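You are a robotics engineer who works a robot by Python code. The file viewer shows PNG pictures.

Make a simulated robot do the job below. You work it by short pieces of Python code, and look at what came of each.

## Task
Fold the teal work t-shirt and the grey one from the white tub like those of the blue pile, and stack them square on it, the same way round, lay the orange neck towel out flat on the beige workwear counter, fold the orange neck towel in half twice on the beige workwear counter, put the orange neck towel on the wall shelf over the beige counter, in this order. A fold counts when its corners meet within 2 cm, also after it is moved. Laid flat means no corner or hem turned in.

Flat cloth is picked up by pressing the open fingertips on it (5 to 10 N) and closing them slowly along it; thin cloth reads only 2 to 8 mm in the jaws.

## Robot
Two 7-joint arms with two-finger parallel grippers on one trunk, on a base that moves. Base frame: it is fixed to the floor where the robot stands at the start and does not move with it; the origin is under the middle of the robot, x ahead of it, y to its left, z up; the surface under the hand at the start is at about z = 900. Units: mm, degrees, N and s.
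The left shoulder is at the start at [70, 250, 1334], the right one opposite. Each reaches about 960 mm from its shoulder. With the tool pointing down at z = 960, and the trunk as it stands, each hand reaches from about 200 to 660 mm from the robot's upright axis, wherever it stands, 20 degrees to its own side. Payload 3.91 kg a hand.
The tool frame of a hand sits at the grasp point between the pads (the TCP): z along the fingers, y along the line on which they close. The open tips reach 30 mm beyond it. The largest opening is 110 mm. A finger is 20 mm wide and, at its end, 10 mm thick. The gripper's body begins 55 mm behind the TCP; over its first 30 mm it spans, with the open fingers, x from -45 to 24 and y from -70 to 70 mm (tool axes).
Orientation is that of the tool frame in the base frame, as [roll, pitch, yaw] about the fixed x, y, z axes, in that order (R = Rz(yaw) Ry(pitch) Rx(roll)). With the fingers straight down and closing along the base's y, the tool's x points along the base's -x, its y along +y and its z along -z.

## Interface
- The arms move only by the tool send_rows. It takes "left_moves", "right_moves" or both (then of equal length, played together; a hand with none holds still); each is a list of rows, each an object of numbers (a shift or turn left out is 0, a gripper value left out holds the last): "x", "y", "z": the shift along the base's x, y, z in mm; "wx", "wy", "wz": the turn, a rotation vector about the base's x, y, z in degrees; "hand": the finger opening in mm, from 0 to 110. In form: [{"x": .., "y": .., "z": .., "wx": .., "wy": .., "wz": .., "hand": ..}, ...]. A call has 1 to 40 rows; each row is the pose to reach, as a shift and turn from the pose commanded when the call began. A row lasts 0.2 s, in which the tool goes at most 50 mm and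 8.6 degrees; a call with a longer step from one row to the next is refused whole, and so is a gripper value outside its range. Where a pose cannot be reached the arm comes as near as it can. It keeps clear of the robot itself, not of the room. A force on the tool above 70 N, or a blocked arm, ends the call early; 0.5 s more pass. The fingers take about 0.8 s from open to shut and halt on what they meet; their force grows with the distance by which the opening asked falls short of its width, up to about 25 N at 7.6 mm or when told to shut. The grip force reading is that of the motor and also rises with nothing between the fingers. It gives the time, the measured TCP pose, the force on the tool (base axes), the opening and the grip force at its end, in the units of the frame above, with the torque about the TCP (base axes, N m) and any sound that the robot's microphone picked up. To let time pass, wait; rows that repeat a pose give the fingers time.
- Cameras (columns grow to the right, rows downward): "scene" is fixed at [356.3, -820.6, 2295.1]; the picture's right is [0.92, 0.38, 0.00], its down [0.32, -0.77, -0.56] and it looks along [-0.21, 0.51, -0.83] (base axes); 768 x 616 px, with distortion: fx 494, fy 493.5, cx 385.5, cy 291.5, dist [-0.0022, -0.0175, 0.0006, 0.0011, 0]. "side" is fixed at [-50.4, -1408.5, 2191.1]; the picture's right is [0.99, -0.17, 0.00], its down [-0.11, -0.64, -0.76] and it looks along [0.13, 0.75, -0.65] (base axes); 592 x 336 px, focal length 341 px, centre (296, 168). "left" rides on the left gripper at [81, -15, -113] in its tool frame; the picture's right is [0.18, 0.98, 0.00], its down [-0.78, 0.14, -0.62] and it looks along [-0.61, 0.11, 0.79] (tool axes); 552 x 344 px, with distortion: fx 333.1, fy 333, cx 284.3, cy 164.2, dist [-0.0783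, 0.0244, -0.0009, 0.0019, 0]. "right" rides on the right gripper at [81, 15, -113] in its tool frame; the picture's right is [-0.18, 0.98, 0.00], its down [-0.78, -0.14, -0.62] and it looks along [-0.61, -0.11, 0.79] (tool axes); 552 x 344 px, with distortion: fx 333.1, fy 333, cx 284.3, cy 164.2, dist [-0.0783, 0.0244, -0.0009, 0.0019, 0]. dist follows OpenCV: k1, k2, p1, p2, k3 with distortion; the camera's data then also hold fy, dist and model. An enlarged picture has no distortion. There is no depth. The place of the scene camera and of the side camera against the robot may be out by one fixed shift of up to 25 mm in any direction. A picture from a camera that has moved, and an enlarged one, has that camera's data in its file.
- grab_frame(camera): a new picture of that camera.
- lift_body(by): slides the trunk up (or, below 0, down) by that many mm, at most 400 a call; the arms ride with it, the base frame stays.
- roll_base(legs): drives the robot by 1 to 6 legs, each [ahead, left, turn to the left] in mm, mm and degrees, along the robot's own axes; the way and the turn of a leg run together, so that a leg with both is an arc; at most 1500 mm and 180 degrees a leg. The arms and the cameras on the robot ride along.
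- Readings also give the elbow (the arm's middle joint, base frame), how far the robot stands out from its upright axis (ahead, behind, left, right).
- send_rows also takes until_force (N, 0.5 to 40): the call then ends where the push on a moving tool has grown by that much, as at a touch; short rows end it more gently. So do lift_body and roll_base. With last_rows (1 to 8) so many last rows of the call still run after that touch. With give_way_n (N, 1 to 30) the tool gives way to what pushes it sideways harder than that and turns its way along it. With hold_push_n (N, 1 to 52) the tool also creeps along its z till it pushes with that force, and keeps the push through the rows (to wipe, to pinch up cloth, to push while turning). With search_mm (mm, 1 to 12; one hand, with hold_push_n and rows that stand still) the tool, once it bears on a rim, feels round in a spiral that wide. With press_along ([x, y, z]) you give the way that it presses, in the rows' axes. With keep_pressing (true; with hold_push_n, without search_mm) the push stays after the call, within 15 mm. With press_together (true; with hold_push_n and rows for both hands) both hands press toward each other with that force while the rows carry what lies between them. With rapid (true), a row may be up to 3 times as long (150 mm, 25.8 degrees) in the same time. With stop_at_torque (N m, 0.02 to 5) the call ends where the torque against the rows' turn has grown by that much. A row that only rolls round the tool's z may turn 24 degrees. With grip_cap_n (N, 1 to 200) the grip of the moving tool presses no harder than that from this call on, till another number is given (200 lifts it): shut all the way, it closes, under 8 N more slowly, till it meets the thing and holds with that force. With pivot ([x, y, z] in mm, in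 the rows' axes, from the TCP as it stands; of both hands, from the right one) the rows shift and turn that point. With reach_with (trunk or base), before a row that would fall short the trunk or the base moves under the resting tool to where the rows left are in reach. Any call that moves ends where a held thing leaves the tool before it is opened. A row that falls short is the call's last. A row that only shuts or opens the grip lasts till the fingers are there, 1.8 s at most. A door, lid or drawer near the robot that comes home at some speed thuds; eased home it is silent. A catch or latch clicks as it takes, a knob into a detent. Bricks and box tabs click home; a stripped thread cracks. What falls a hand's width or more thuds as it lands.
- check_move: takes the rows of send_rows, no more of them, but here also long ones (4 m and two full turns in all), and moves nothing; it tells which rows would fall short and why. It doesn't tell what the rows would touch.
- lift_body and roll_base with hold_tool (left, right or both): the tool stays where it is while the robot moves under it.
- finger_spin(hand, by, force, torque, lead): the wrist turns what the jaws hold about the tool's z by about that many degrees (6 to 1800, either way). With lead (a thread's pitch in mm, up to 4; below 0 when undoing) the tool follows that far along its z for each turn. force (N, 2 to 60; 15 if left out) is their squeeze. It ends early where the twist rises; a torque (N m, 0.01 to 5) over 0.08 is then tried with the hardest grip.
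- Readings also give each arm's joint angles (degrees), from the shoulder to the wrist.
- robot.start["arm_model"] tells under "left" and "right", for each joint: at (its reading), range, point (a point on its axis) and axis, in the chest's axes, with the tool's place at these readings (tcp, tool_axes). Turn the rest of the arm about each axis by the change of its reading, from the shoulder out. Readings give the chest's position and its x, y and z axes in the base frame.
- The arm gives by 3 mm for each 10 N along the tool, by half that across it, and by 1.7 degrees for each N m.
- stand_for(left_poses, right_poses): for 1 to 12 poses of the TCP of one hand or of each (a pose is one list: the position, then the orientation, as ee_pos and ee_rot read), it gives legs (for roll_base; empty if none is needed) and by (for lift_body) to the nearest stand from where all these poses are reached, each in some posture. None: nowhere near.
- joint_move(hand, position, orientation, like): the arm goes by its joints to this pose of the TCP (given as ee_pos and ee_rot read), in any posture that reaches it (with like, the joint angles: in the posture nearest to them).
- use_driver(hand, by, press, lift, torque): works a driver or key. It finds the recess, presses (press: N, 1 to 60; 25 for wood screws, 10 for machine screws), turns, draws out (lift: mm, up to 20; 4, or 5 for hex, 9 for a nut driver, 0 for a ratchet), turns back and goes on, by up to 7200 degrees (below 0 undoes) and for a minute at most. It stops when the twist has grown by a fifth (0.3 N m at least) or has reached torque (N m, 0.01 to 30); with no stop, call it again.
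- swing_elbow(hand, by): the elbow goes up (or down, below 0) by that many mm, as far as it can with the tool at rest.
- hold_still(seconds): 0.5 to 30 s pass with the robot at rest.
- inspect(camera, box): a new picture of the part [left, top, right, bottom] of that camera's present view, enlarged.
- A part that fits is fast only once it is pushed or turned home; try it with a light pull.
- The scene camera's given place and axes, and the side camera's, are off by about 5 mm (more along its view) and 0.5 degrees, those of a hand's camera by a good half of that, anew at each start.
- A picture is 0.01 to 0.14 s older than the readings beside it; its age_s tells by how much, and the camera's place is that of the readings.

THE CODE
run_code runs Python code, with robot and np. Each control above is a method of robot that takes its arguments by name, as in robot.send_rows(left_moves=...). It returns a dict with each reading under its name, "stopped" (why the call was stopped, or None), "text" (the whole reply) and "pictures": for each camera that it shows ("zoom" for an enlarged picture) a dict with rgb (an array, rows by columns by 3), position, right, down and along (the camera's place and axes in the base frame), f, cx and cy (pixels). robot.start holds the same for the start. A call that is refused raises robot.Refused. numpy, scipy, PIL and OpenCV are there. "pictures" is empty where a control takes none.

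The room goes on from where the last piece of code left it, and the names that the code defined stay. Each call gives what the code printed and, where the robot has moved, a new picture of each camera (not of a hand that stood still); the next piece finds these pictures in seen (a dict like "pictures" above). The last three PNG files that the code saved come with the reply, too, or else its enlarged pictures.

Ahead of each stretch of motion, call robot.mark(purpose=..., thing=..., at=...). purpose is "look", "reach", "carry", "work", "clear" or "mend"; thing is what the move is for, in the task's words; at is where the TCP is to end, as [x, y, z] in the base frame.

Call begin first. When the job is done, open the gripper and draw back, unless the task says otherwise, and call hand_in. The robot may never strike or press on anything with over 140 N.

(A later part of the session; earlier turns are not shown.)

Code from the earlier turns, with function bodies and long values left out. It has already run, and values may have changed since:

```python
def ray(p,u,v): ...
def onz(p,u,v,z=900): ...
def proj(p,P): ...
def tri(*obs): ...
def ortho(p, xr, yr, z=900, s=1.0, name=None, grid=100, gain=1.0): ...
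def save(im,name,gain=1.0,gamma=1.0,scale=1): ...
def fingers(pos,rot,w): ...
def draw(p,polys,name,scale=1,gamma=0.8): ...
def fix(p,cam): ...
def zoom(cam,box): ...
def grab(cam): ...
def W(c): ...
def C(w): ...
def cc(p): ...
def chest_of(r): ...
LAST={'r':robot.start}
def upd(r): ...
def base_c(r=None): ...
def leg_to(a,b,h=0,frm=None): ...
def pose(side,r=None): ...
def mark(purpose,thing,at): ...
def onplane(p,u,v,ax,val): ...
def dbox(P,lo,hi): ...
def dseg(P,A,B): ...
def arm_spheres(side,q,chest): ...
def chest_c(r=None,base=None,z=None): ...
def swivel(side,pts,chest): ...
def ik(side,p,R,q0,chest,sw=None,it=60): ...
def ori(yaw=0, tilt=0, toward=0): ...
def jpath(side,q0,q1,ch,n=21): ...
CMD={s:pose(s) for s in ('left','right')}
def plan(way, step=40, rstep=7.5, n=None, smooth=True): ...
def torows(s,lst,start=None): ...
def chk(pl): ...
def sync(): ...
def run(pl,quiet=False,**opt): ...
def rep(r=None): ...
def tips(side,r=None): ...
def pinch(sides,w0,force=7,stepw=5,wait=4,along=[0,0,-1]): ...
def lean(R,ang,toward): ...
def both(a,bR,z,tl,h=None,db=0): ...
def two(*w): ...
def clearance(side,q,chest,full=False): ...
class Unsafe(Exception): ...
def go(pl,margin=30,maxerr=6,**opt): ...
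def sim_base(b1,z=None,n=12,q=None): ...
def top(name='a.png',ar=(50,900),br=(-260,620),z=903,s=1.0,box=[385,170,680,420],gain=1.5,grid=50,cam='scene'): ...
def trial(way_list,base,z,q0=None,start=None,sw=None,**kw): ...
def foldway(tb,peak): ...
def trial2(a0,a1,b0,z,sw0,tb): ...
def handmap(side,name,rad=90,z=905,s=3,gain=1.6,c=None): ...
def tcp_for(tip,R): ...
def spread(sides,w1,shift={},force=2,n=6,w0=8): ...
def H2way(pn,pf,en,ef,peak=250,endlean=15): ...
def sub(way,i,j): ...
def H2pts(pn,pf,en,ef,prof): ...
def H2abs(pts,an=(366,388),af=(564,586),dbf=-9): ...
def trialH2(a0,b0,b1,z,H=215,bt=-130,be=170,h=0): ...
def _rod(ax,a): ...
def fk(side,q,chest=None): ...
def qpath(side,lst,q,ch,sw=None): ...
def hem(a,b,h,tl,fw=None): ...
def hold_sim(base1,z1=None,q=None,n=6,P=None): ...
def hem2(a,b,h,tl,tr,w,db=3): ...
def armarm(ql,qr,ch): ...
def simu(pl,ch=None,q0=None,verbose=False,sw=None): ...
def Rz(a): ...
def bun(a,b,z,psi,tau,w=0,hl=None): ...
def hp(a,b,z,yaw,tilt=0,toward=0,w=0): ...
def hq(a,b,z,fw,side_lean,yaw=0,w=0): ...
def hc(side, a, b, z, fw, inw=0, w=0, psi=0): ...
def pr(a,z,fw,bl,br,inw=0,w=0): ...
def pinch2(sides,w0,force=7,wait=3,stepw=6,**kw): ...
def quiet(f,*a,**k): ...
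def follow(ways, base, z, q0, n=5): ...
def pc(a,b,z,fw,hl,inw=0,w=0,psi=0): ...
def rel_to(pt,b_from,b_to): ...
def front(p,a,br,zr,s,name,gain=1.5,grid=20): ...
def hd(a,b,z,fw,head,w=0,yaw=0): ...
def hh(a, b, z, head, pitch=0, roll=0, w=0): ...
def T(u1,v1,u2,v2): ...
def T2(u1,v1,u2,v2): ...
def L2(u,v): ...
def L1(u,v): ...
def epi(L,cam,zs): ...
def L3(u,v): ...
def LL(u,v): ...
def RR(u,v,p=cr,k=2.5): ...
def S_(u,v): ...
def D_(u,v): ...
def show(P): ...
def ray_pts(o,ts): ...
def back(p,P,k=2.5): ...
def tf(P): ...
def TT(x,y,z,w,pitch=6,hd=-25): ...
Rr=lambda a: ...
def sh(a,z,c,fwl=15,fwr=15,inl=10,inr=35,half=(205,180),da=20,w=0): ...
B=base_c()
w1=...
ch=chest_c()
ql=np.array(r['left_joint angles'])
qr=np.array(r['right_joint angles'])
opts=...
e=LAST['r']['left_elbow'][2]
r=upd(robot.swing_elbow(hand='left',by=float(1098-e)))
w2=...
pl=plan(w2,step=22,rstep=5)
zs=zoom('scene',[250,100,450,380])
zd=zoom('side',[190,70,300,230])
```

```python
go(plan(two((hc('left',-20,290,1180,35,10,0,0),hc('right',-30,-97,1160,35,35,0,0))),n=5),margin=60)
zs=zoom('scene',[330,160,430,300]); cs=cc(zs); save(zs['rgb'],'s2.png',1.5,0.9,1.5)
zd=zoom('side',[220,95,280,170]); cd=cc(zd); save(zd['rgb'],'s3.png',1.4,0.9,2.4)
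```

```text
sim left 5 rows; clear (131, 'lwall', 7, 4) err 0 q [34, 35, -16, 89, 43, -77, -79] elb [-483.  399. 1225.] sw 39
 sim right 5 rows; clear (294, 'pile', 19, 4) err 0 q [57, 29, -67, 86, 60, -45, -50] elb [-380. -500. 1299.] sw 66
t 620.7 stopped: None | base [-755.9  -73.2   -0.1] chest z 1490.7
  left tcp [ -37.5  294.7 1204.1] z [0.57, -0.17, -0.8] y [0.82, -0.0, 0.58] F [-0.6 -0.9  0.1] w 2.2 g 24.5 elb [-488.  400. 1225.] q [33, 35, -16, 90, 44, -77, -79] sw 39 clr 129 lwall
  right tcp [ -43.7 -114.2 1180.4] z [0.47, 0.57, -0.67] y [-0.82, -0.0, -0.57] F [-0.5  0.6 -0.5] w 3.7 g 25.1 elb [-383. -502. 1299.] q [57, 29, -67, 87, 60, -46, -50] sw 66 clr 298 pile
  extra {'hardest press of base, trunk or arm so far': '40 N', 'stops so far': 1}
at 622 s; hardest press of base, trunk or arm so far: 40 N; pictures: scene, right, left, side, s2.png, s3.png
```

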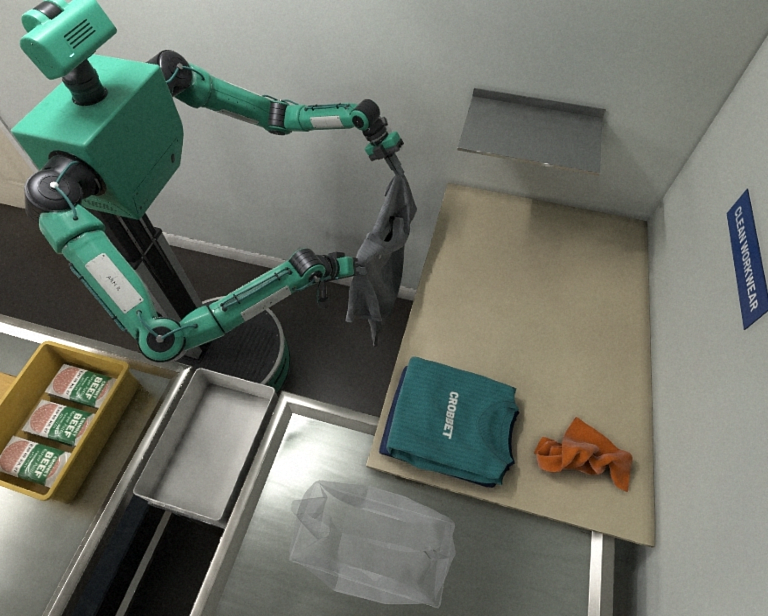

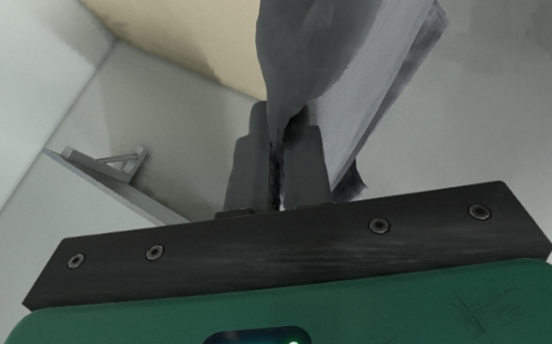

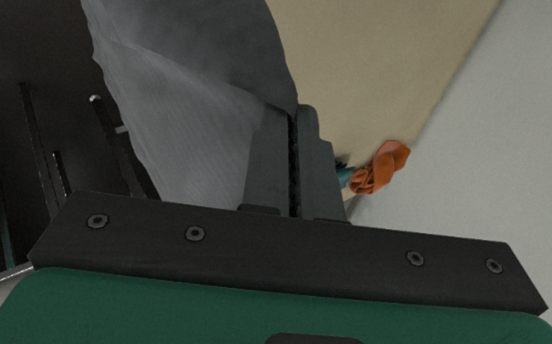

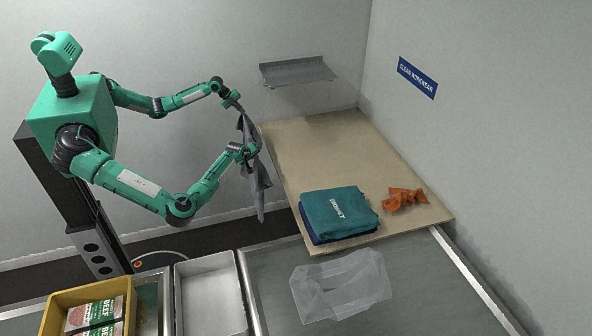

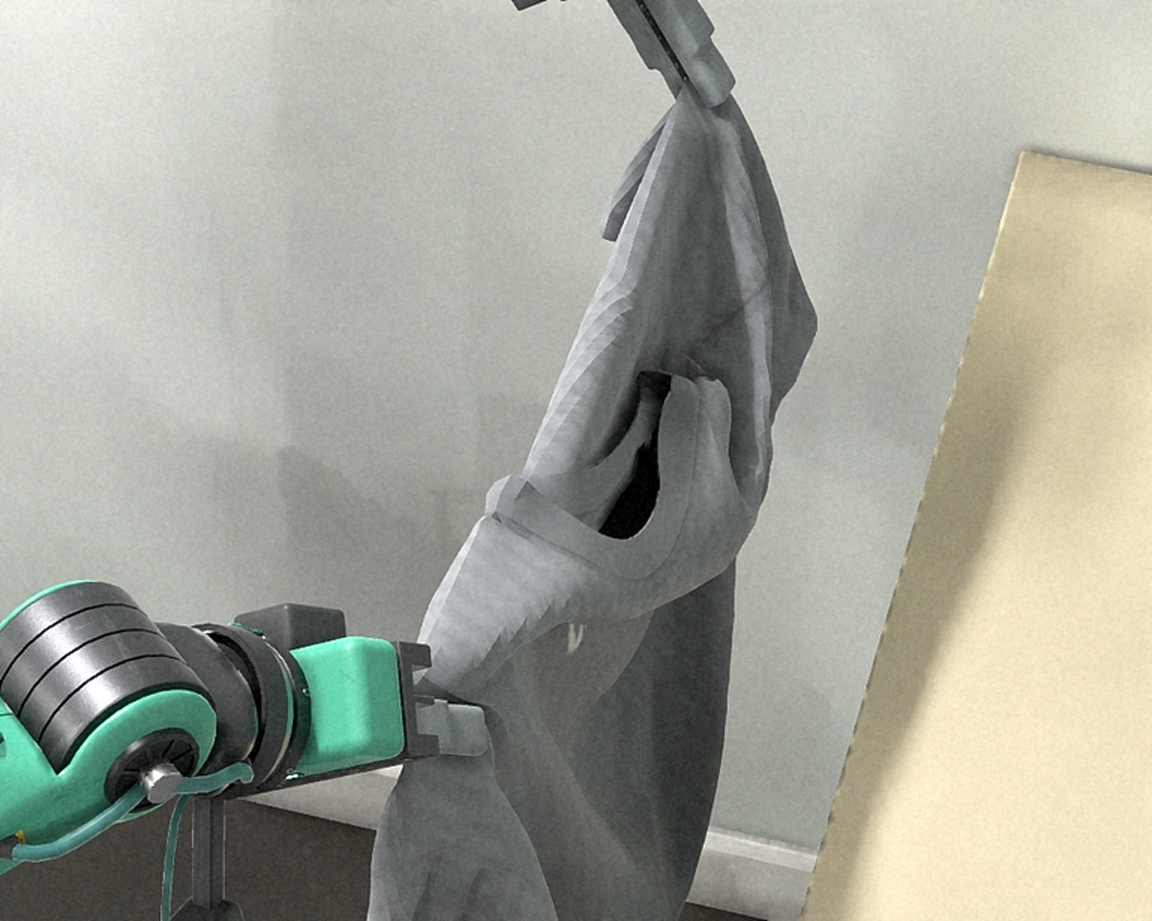

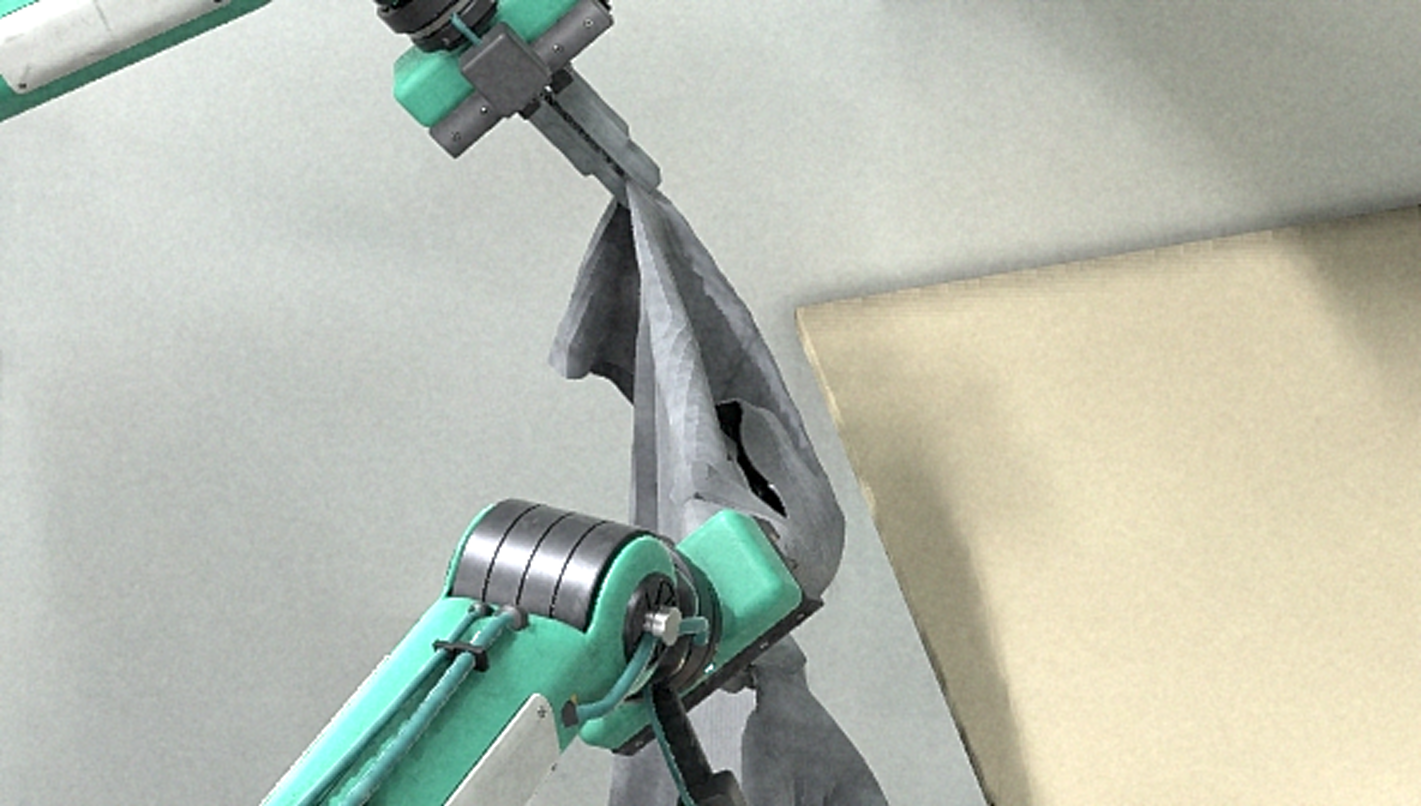

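```python
print('L neck',tri((cs,668/1.5,375/1.5),(cd,742/2.4,402/2.4)))
print('R neck',tri((cs,490/1.5,512/1.5),(cd,690/2.4,500/2.4)))
print('grip',tri((cs,690/1.5,100/1.5),(cd,630/2.4,190/2.4)),tips('left'),tips('right'))
z7=zoom('scene',[378,165,422,240]); c7=cc(z7); save(z7['rgb'],'s1.png',2.0,0.9,1.6)
z8=zoom('side',[232,104,262,145]); c8=cc(z8); save(z8['rgb'],'s2.png',1.6,0.9,2.4)
z9=zoom('left',[70,0,330,215]); save(np.ascontiguousarray(z9['rgb'][::-1,::-1]),'s3.png',1.8,0.9,2.4)
```

```text
L neck (array([  -3.5,  147.2, 1137.9]), [3.8967717010767973, 3.896771701076943])
R neck (array([ -51.2,   10.5, 1179.4]), [2.4935377294957792, 2.4935377294956442])
grip (array([ -30.6,  283.2, 1187.7]), [1.6083355860867903, 1.6083355860868436]) [ -20.4  289.5 1180. ] [ -29.7  -97.  1160.2]
at 622 s; hardest press of base, trunk or arm so far: 40 N; pictures: s1.png, s2.png, s3.png
```

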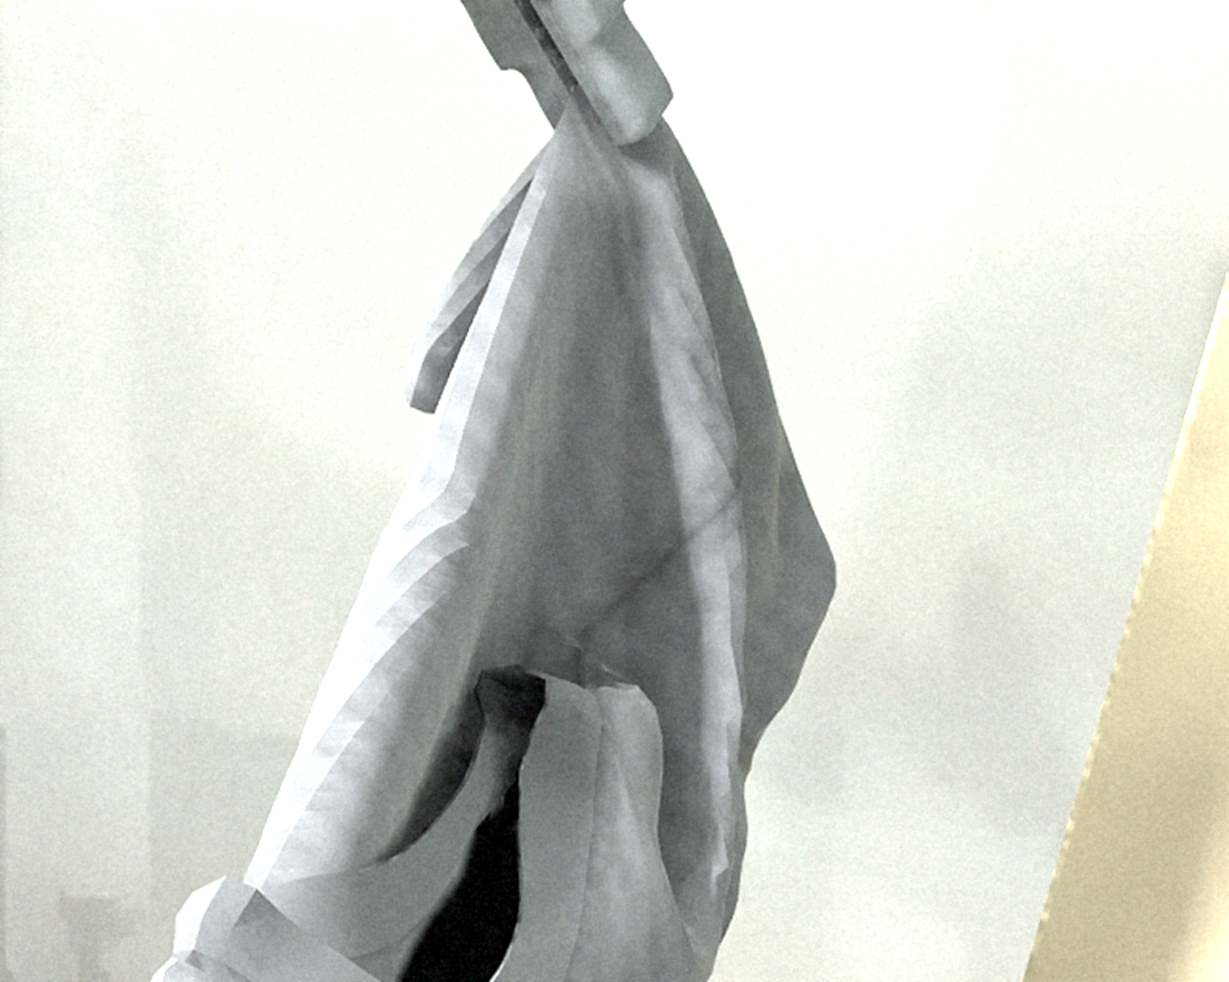

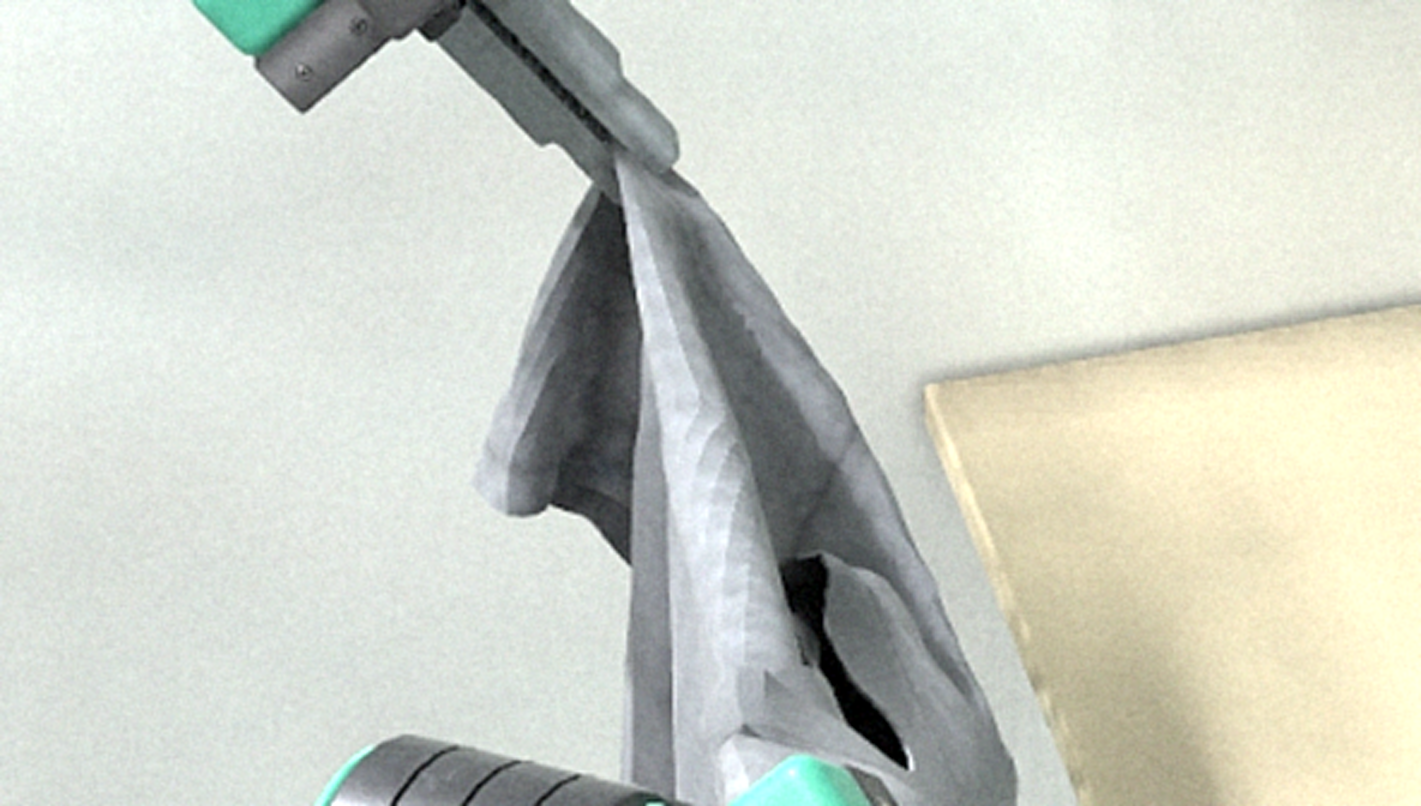

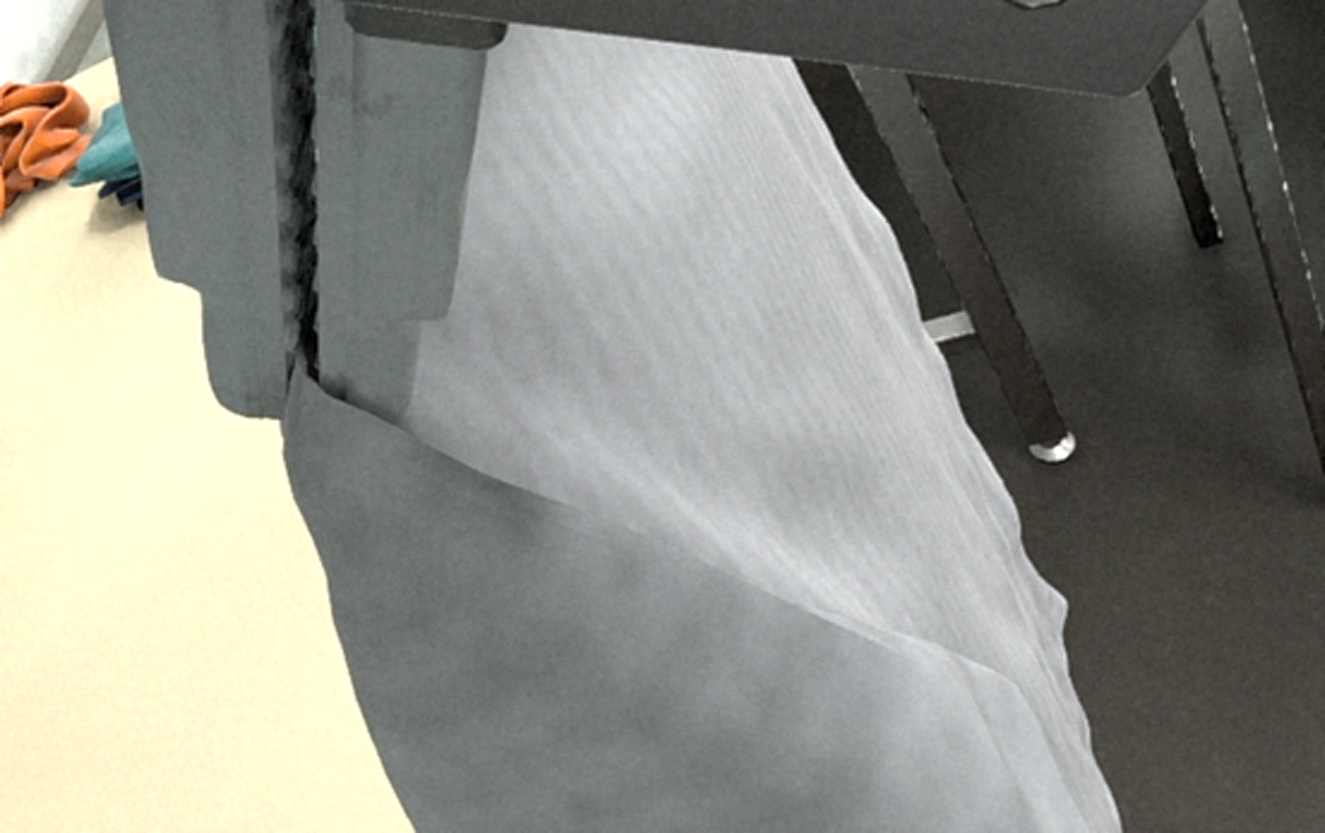

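```python
print('seam a',tri((c7,583/1.6,635/1.6),(c8,795/2.4,545/2.4)),'seam b',tri((c7,738/1.6,487/1.6),(c8,860/2.4,428/2.4)))
w=two((hh(-60,170,1120,-35,35,45,0),hc('right',-45,-105,1290,45,25,0,-5)),(hh(-105,0,1085,-62,20,0,0),hc('right',-60,-110,1425,60,15,0,-10)))
pl=plan(w,step=28)
for a,b in zip(pl['left'],pl['right']):
    ta=a[0]+30*a[1][:,2]; tb=b[0]+30*b[1][:,2]; print(round(np.linalg.norm(ta-tb)),end=' ')
print()
out=trial([w,{'left':[hh(-125,80,1080,-68,15,0,60)]}],base_c(),1490)
```

```text
seam a (array([  -4.2,  190.4, 1112.2]), [1.0115164252019462, 1.011516425201936]) seam b (array([  23.6,  243.3, 1115.8]), [3.7995709591338205, 3.7995709591338107])
366 349 337 328 323 322 325 331 339 349 360 
 sim left 10 rows; clear (141, 'lwall', 7, 0) err 0 q [15, 8, -9, 87, 70, -61, -65] elb [-566.  232. 1112.] sw 12
 sim right 10 rows; clear (336, 'pile', 19, 0) err 0 q [75, 25, -66, 110, 25, -86, -17] elb [-327. -474. 1404.] sw 69
 sim left 3 rows; clear (255, 'lwall', 7, 2) err 0 q [14, 14, -2, 82, 86, -70, -78] elb [-575.  275. 1119.] sw 18
at 622 s; hardest press of base, trunk or arm so far: 40 N; pictures: none, as the robot has not moved
```

```python
mark('mend','grey work t-shirt',(-135,105,1090))
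go(pl,margin=60,quiet=True)
go(plan({'left':[hh(-107,4,1083,-62,20,0,30)]},n=2),quiet=True)
go(plan({'left':[hh(-120,85,1080,-68,15,0,56)]},step=25))
r=upd(robot.hold_still(seconds=1.0))
pL=grab('left'); cL=cc(pL); save(np.ascontiguousarray(pL['rgb'][::-1,::-1]),'s1.png',1.5,0.9,2.2)
zl=zoom('left',[170,0,400,215]); cl=cc(zl); save(np.ascontiguousarray(zl['rgb'][::-1,::-1]),'s2.png',1.7,1.0,2.5)
zd=zoom('side',[210,100,270,190]); cd=cc(zd); save(zd['rgb'],'s3.png',1.4,1.0,2.4)
```

```text
sim left 11 rows; clear (140, 'lwall', 7, 0) err 0 q [14, 9, -9, 88, 70, -61, -65] elb [-566.  232. 1112.] sw 13
 sim right 11 rows; clear (325, 'pile', 19, 0) err 0 q [75, 24, -66, 110, 25, -87, -17] elb [-324. -474. 1403.] sw 69
 sim left 2 rows; clear (279, 'counter', 17, 1) err 0 q [14, 9, -8, 88, 71, -62, -65] elb [-569.  232. 1110.] sw 12
 sim left 4 rows; clear (255, 'lwall', 14, 3) err 0 q [14, 15, -2, 82, 86, -71, -78] elb [-570.  274. 1119.] sw 18
t 628.3 stopped: None | base [-755.9  -73.2   -0.1] chest z 1489.6
  left tcp [-130.3  112.7 1086.9] z [0.36, -0.89, -0.26] y [0.93, 0.38, 0.0] F [-0.9  0.   0.6] w 56.2 g 0.0 elb [-573.  276. 1119.] q [14, 15, -2, 83, 86, -71, -78] sw 18 clr 253 lwall
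  right tcp [ -86.2 -112.9 1439.6] z [0.87, 0.11, -0.49] y [-0.49, 0.08, -0.87] F [-0.6 -0.2 -0.4] w 3.7 g 24.9 elb [-325. -475. 1403.] q [75, 24, -66, 110, 25, -88, -18] sw 69 clr 456 steel
  extra {'hardest press of base, trunk or arm so far': '40 N', 'stops so far': 1}
at 630 s; hardest press of base, trunk or arm so far: 40 N; pictures: scene, right, left, side, s1.png, s2.png, s3.png
```

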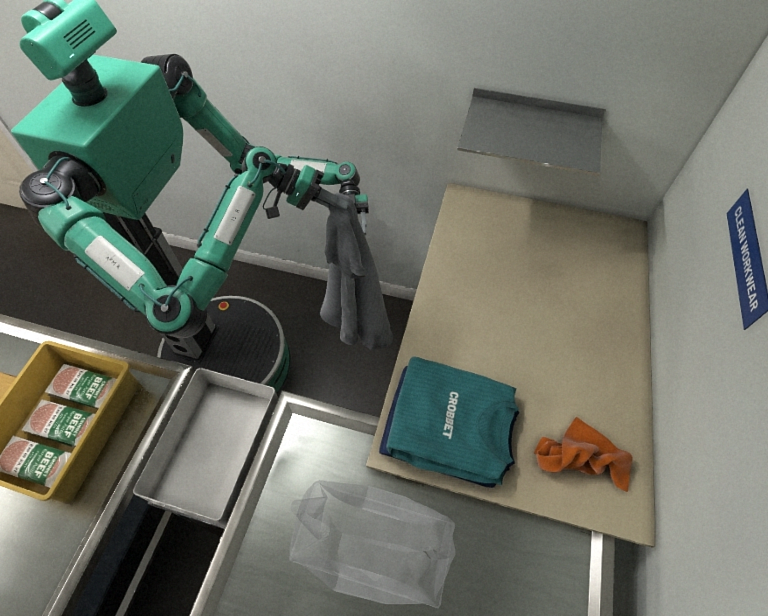

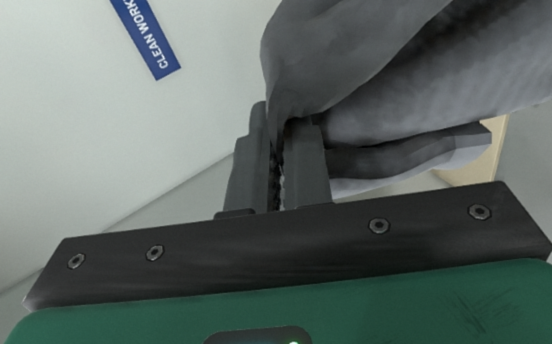

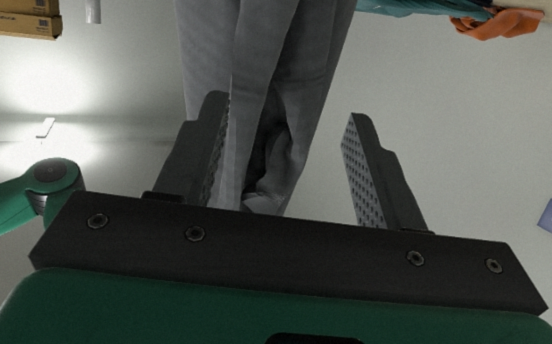

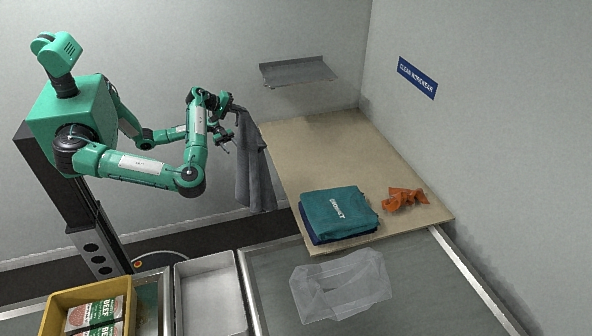

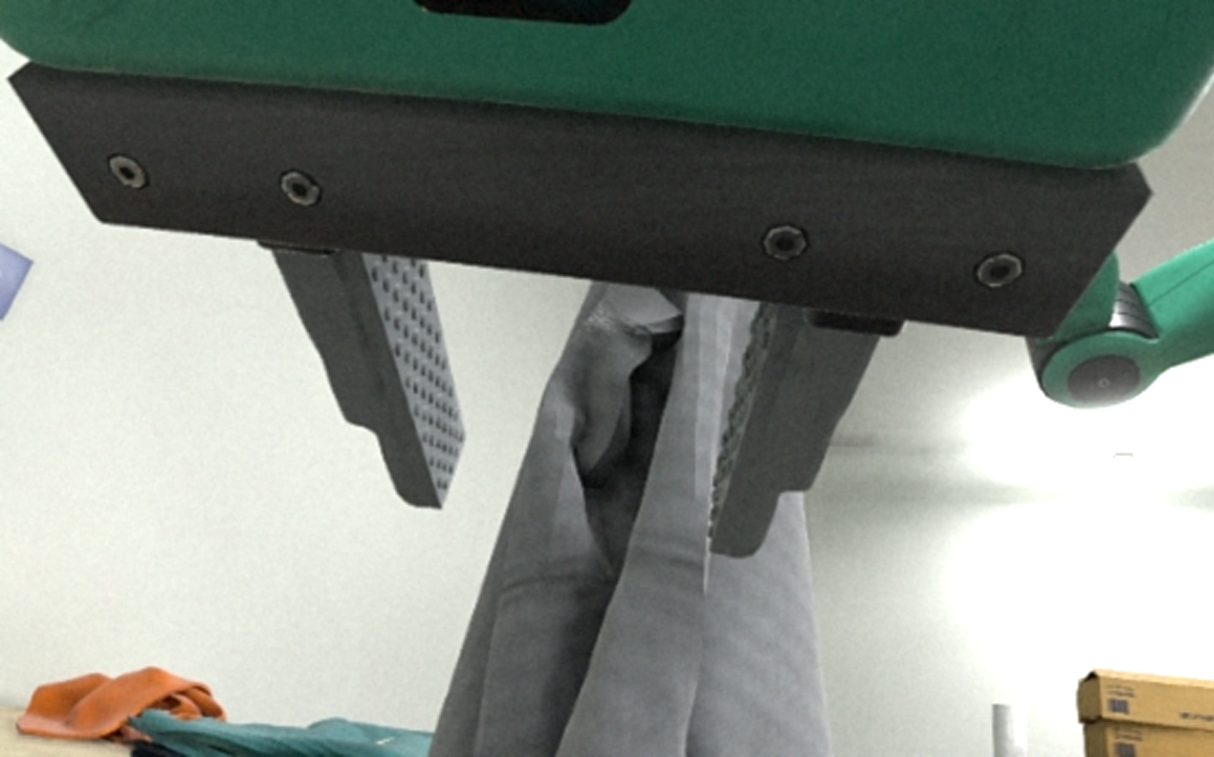

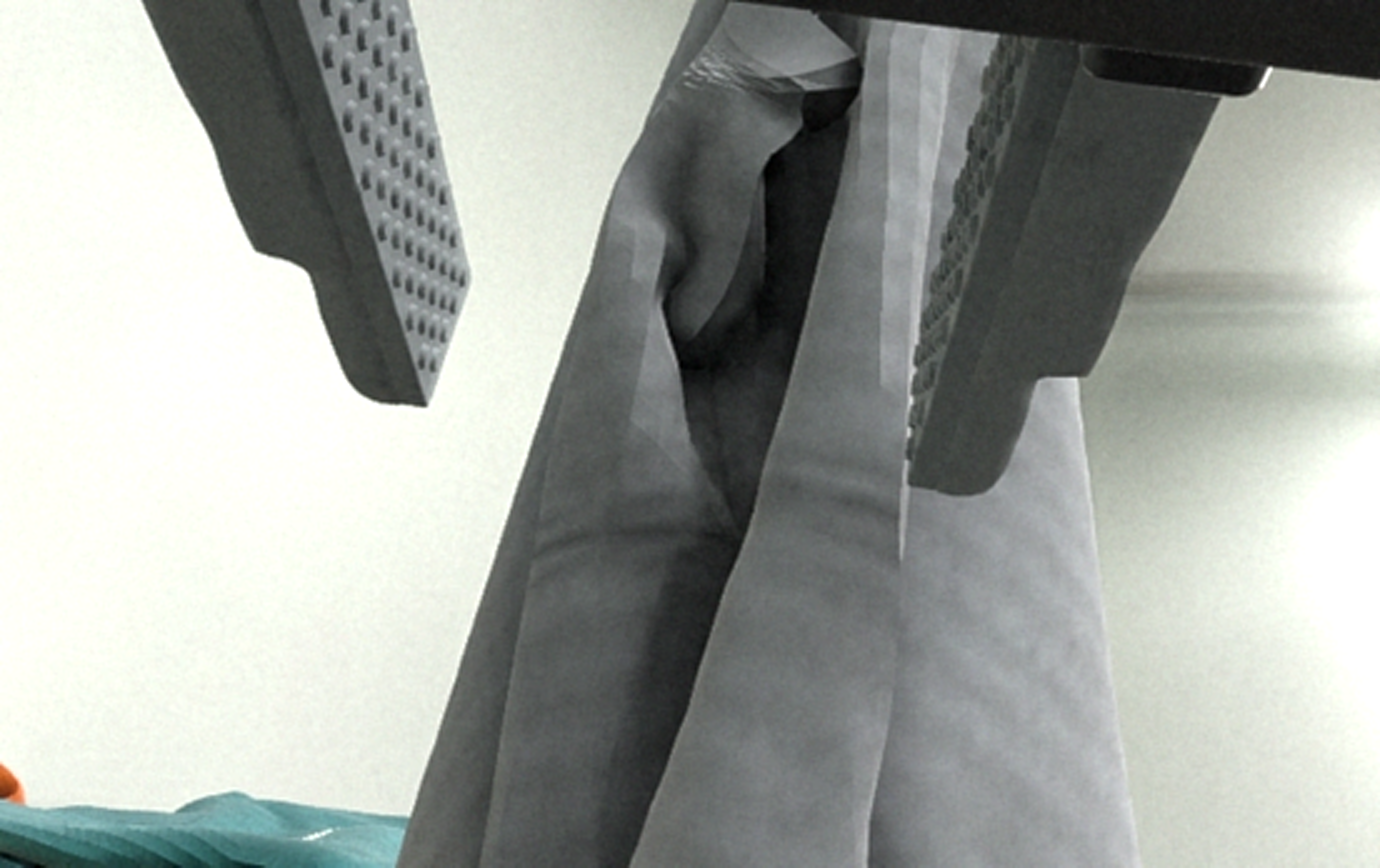

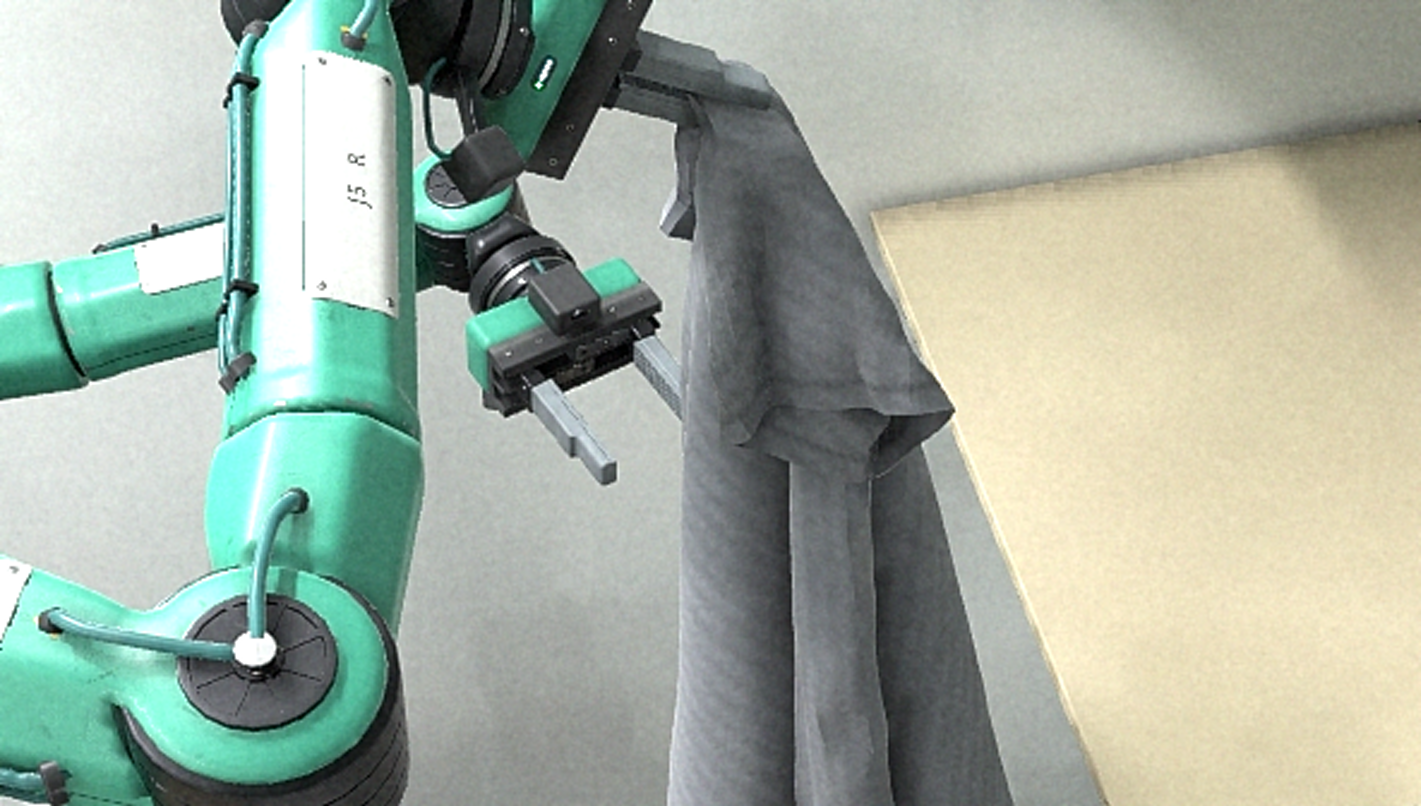

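```python
zl2=zoom('left',[235,55,325,150]); cl2=cc(zl2); save(np.ascontiguousarray(zl2['rgb'][::-1,::-1]),'s1.png',2.8,0.9,2.5)
zl3=zoom('left',[235,130,315,212]); cl3=cc(zl3); save(np.ascontiguousarray(zl3['rgb'][::-1,::-1]),'s2.png',2.4,0.9,2.5)
for nm,(u,v) in dict(J=(738,535),front=(600,538),fedge=(530,570),back=(850,500),bedge=(902,520)).items():
    print(nm,[P.round() for P in ray_pts(RR(u,v,cl),(250,280,310,340))])
```

```text
J [array([ -91.,    2., 1076.]), array([ -79.,  -25., 1080.]), array([ -67.,  -52., 1085.]), array([ -55.,  -79., 1089.])]
front [array([ -69.,   13., 1071.]), array([ -54.,  -13., 1075.]), array([ -39.,  -38., 1079.]), array([ -24.,  -64., 1082.])]
fedge [array([ -59.,   18., 1063.]), array([ -43.,   -7., 1066.]), array([ -26.,  -32., 1069.]), array([ -10.,  -57., 1072.])]
back [array([-110.,   -4., 1085.]), array([-100.,  -31., 1091.]), array([ -90.,  -59., 1096.]), array([ -80.,  -87., 1102.])]
bedge [array([-119.,   -7., 1083.]), array([-110.,  -35., 1088.]), array([-102.,  -63., 1094.]), array([ -93.,  -92., 1099.])]
at 630 s; hardest press of base, trunk or arm so far: 40 N; pictures: s1.png, s2.png
```

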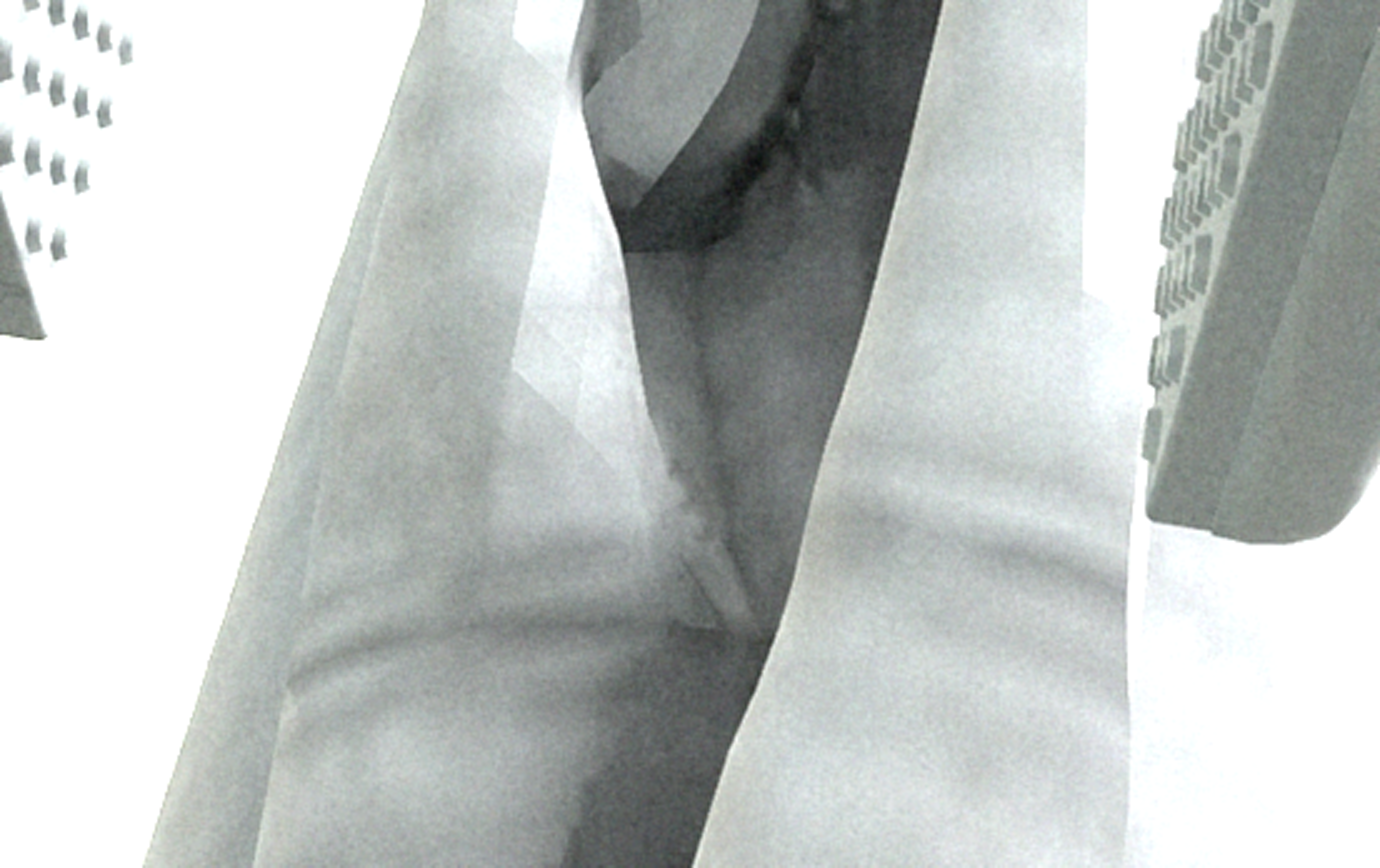

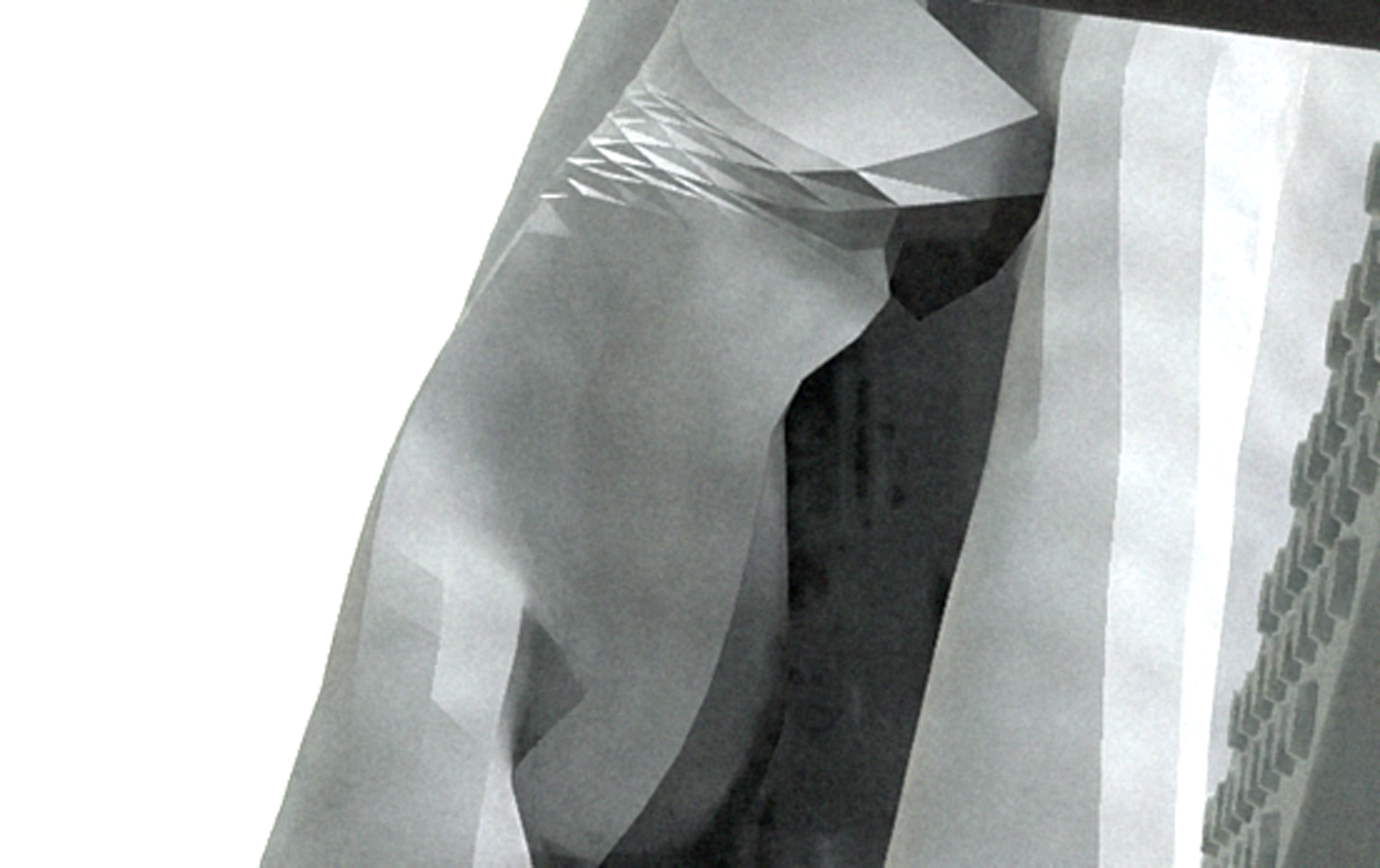

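```python
for nm,(u,v) in dict(nub=(730,200),tip=(858,58)).items():
    print(nm,[P.round() for P in ray_pts(RR(u,v,cl),(250,280,310,340))])
go(plan({'left':[hh(-100,45,1150,-68,8,0,40)]},step=25))
pL=grab('left'); cLb=cc(pL); save(np.ascontiguousarray(pL['rgb'][::-1,::-1]),'s1.png',1.5,0.9,2.2)
zlb=zoom('left',[170,0,400,215]); clb=cc(zlb); save(np.ascontiguousarray(zlb['rgb'][::-1,::-1]),'s2.png',1.9,0.9,2.5)
```

```text
nub [array([ -88.,   22., 1135.]), array([ -75.,   -3., 1146.]), array([ -63.,  -27., 1158.]), array([ -50.,  -52., 1169.])]
tip [array([-111.,   26., 1162.]), array([-102.,    2., 1177.]), array([ -92.,  -23., 1191.]), array([ -82.,  -47., 1206.])]
 sim left 4 rows; clear (260, 'lwall', 7, 0) err 0 q [17, 11, -2, 85, 88, -69, -74] elb [-547.  251. 1121.] sw 13
t 630.8 stopped: None | base [-755.9  -73.2   -0.1] chest z 1489.4
  left tcp [-111.3   70.9 1155.1] z [0.37, -0.92, -0.14] y [0.93, 0.37, -0.01] F [-1.1 -0.5  0.2] w 40.3 g 0.0 elb [-551.  251. 1121.] q [17, 11, -2, 86, 88, -69, -73] sw 13 clr 279 lwall
  right tcp [ -86.4 -113.9 1439.7] z [0.87, 0.11, -0.49] y [-0.49, 0.08, -0.87] F [-0.3 -0.5 -0.5] w 3.7 g 25.4 elb [-325. -475. 1403.] q [75, 24, -66, 110, 25, -88, -18] sw 68 clr 456 steel
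  extra {'hardest press of base, trunk or arm so far': '40 N', 'stops so far': 1}
at 631 s; hardest press of base, trunk or arm so far: 40 N; pictures: scene, left, side, s1.png, s2.png
```

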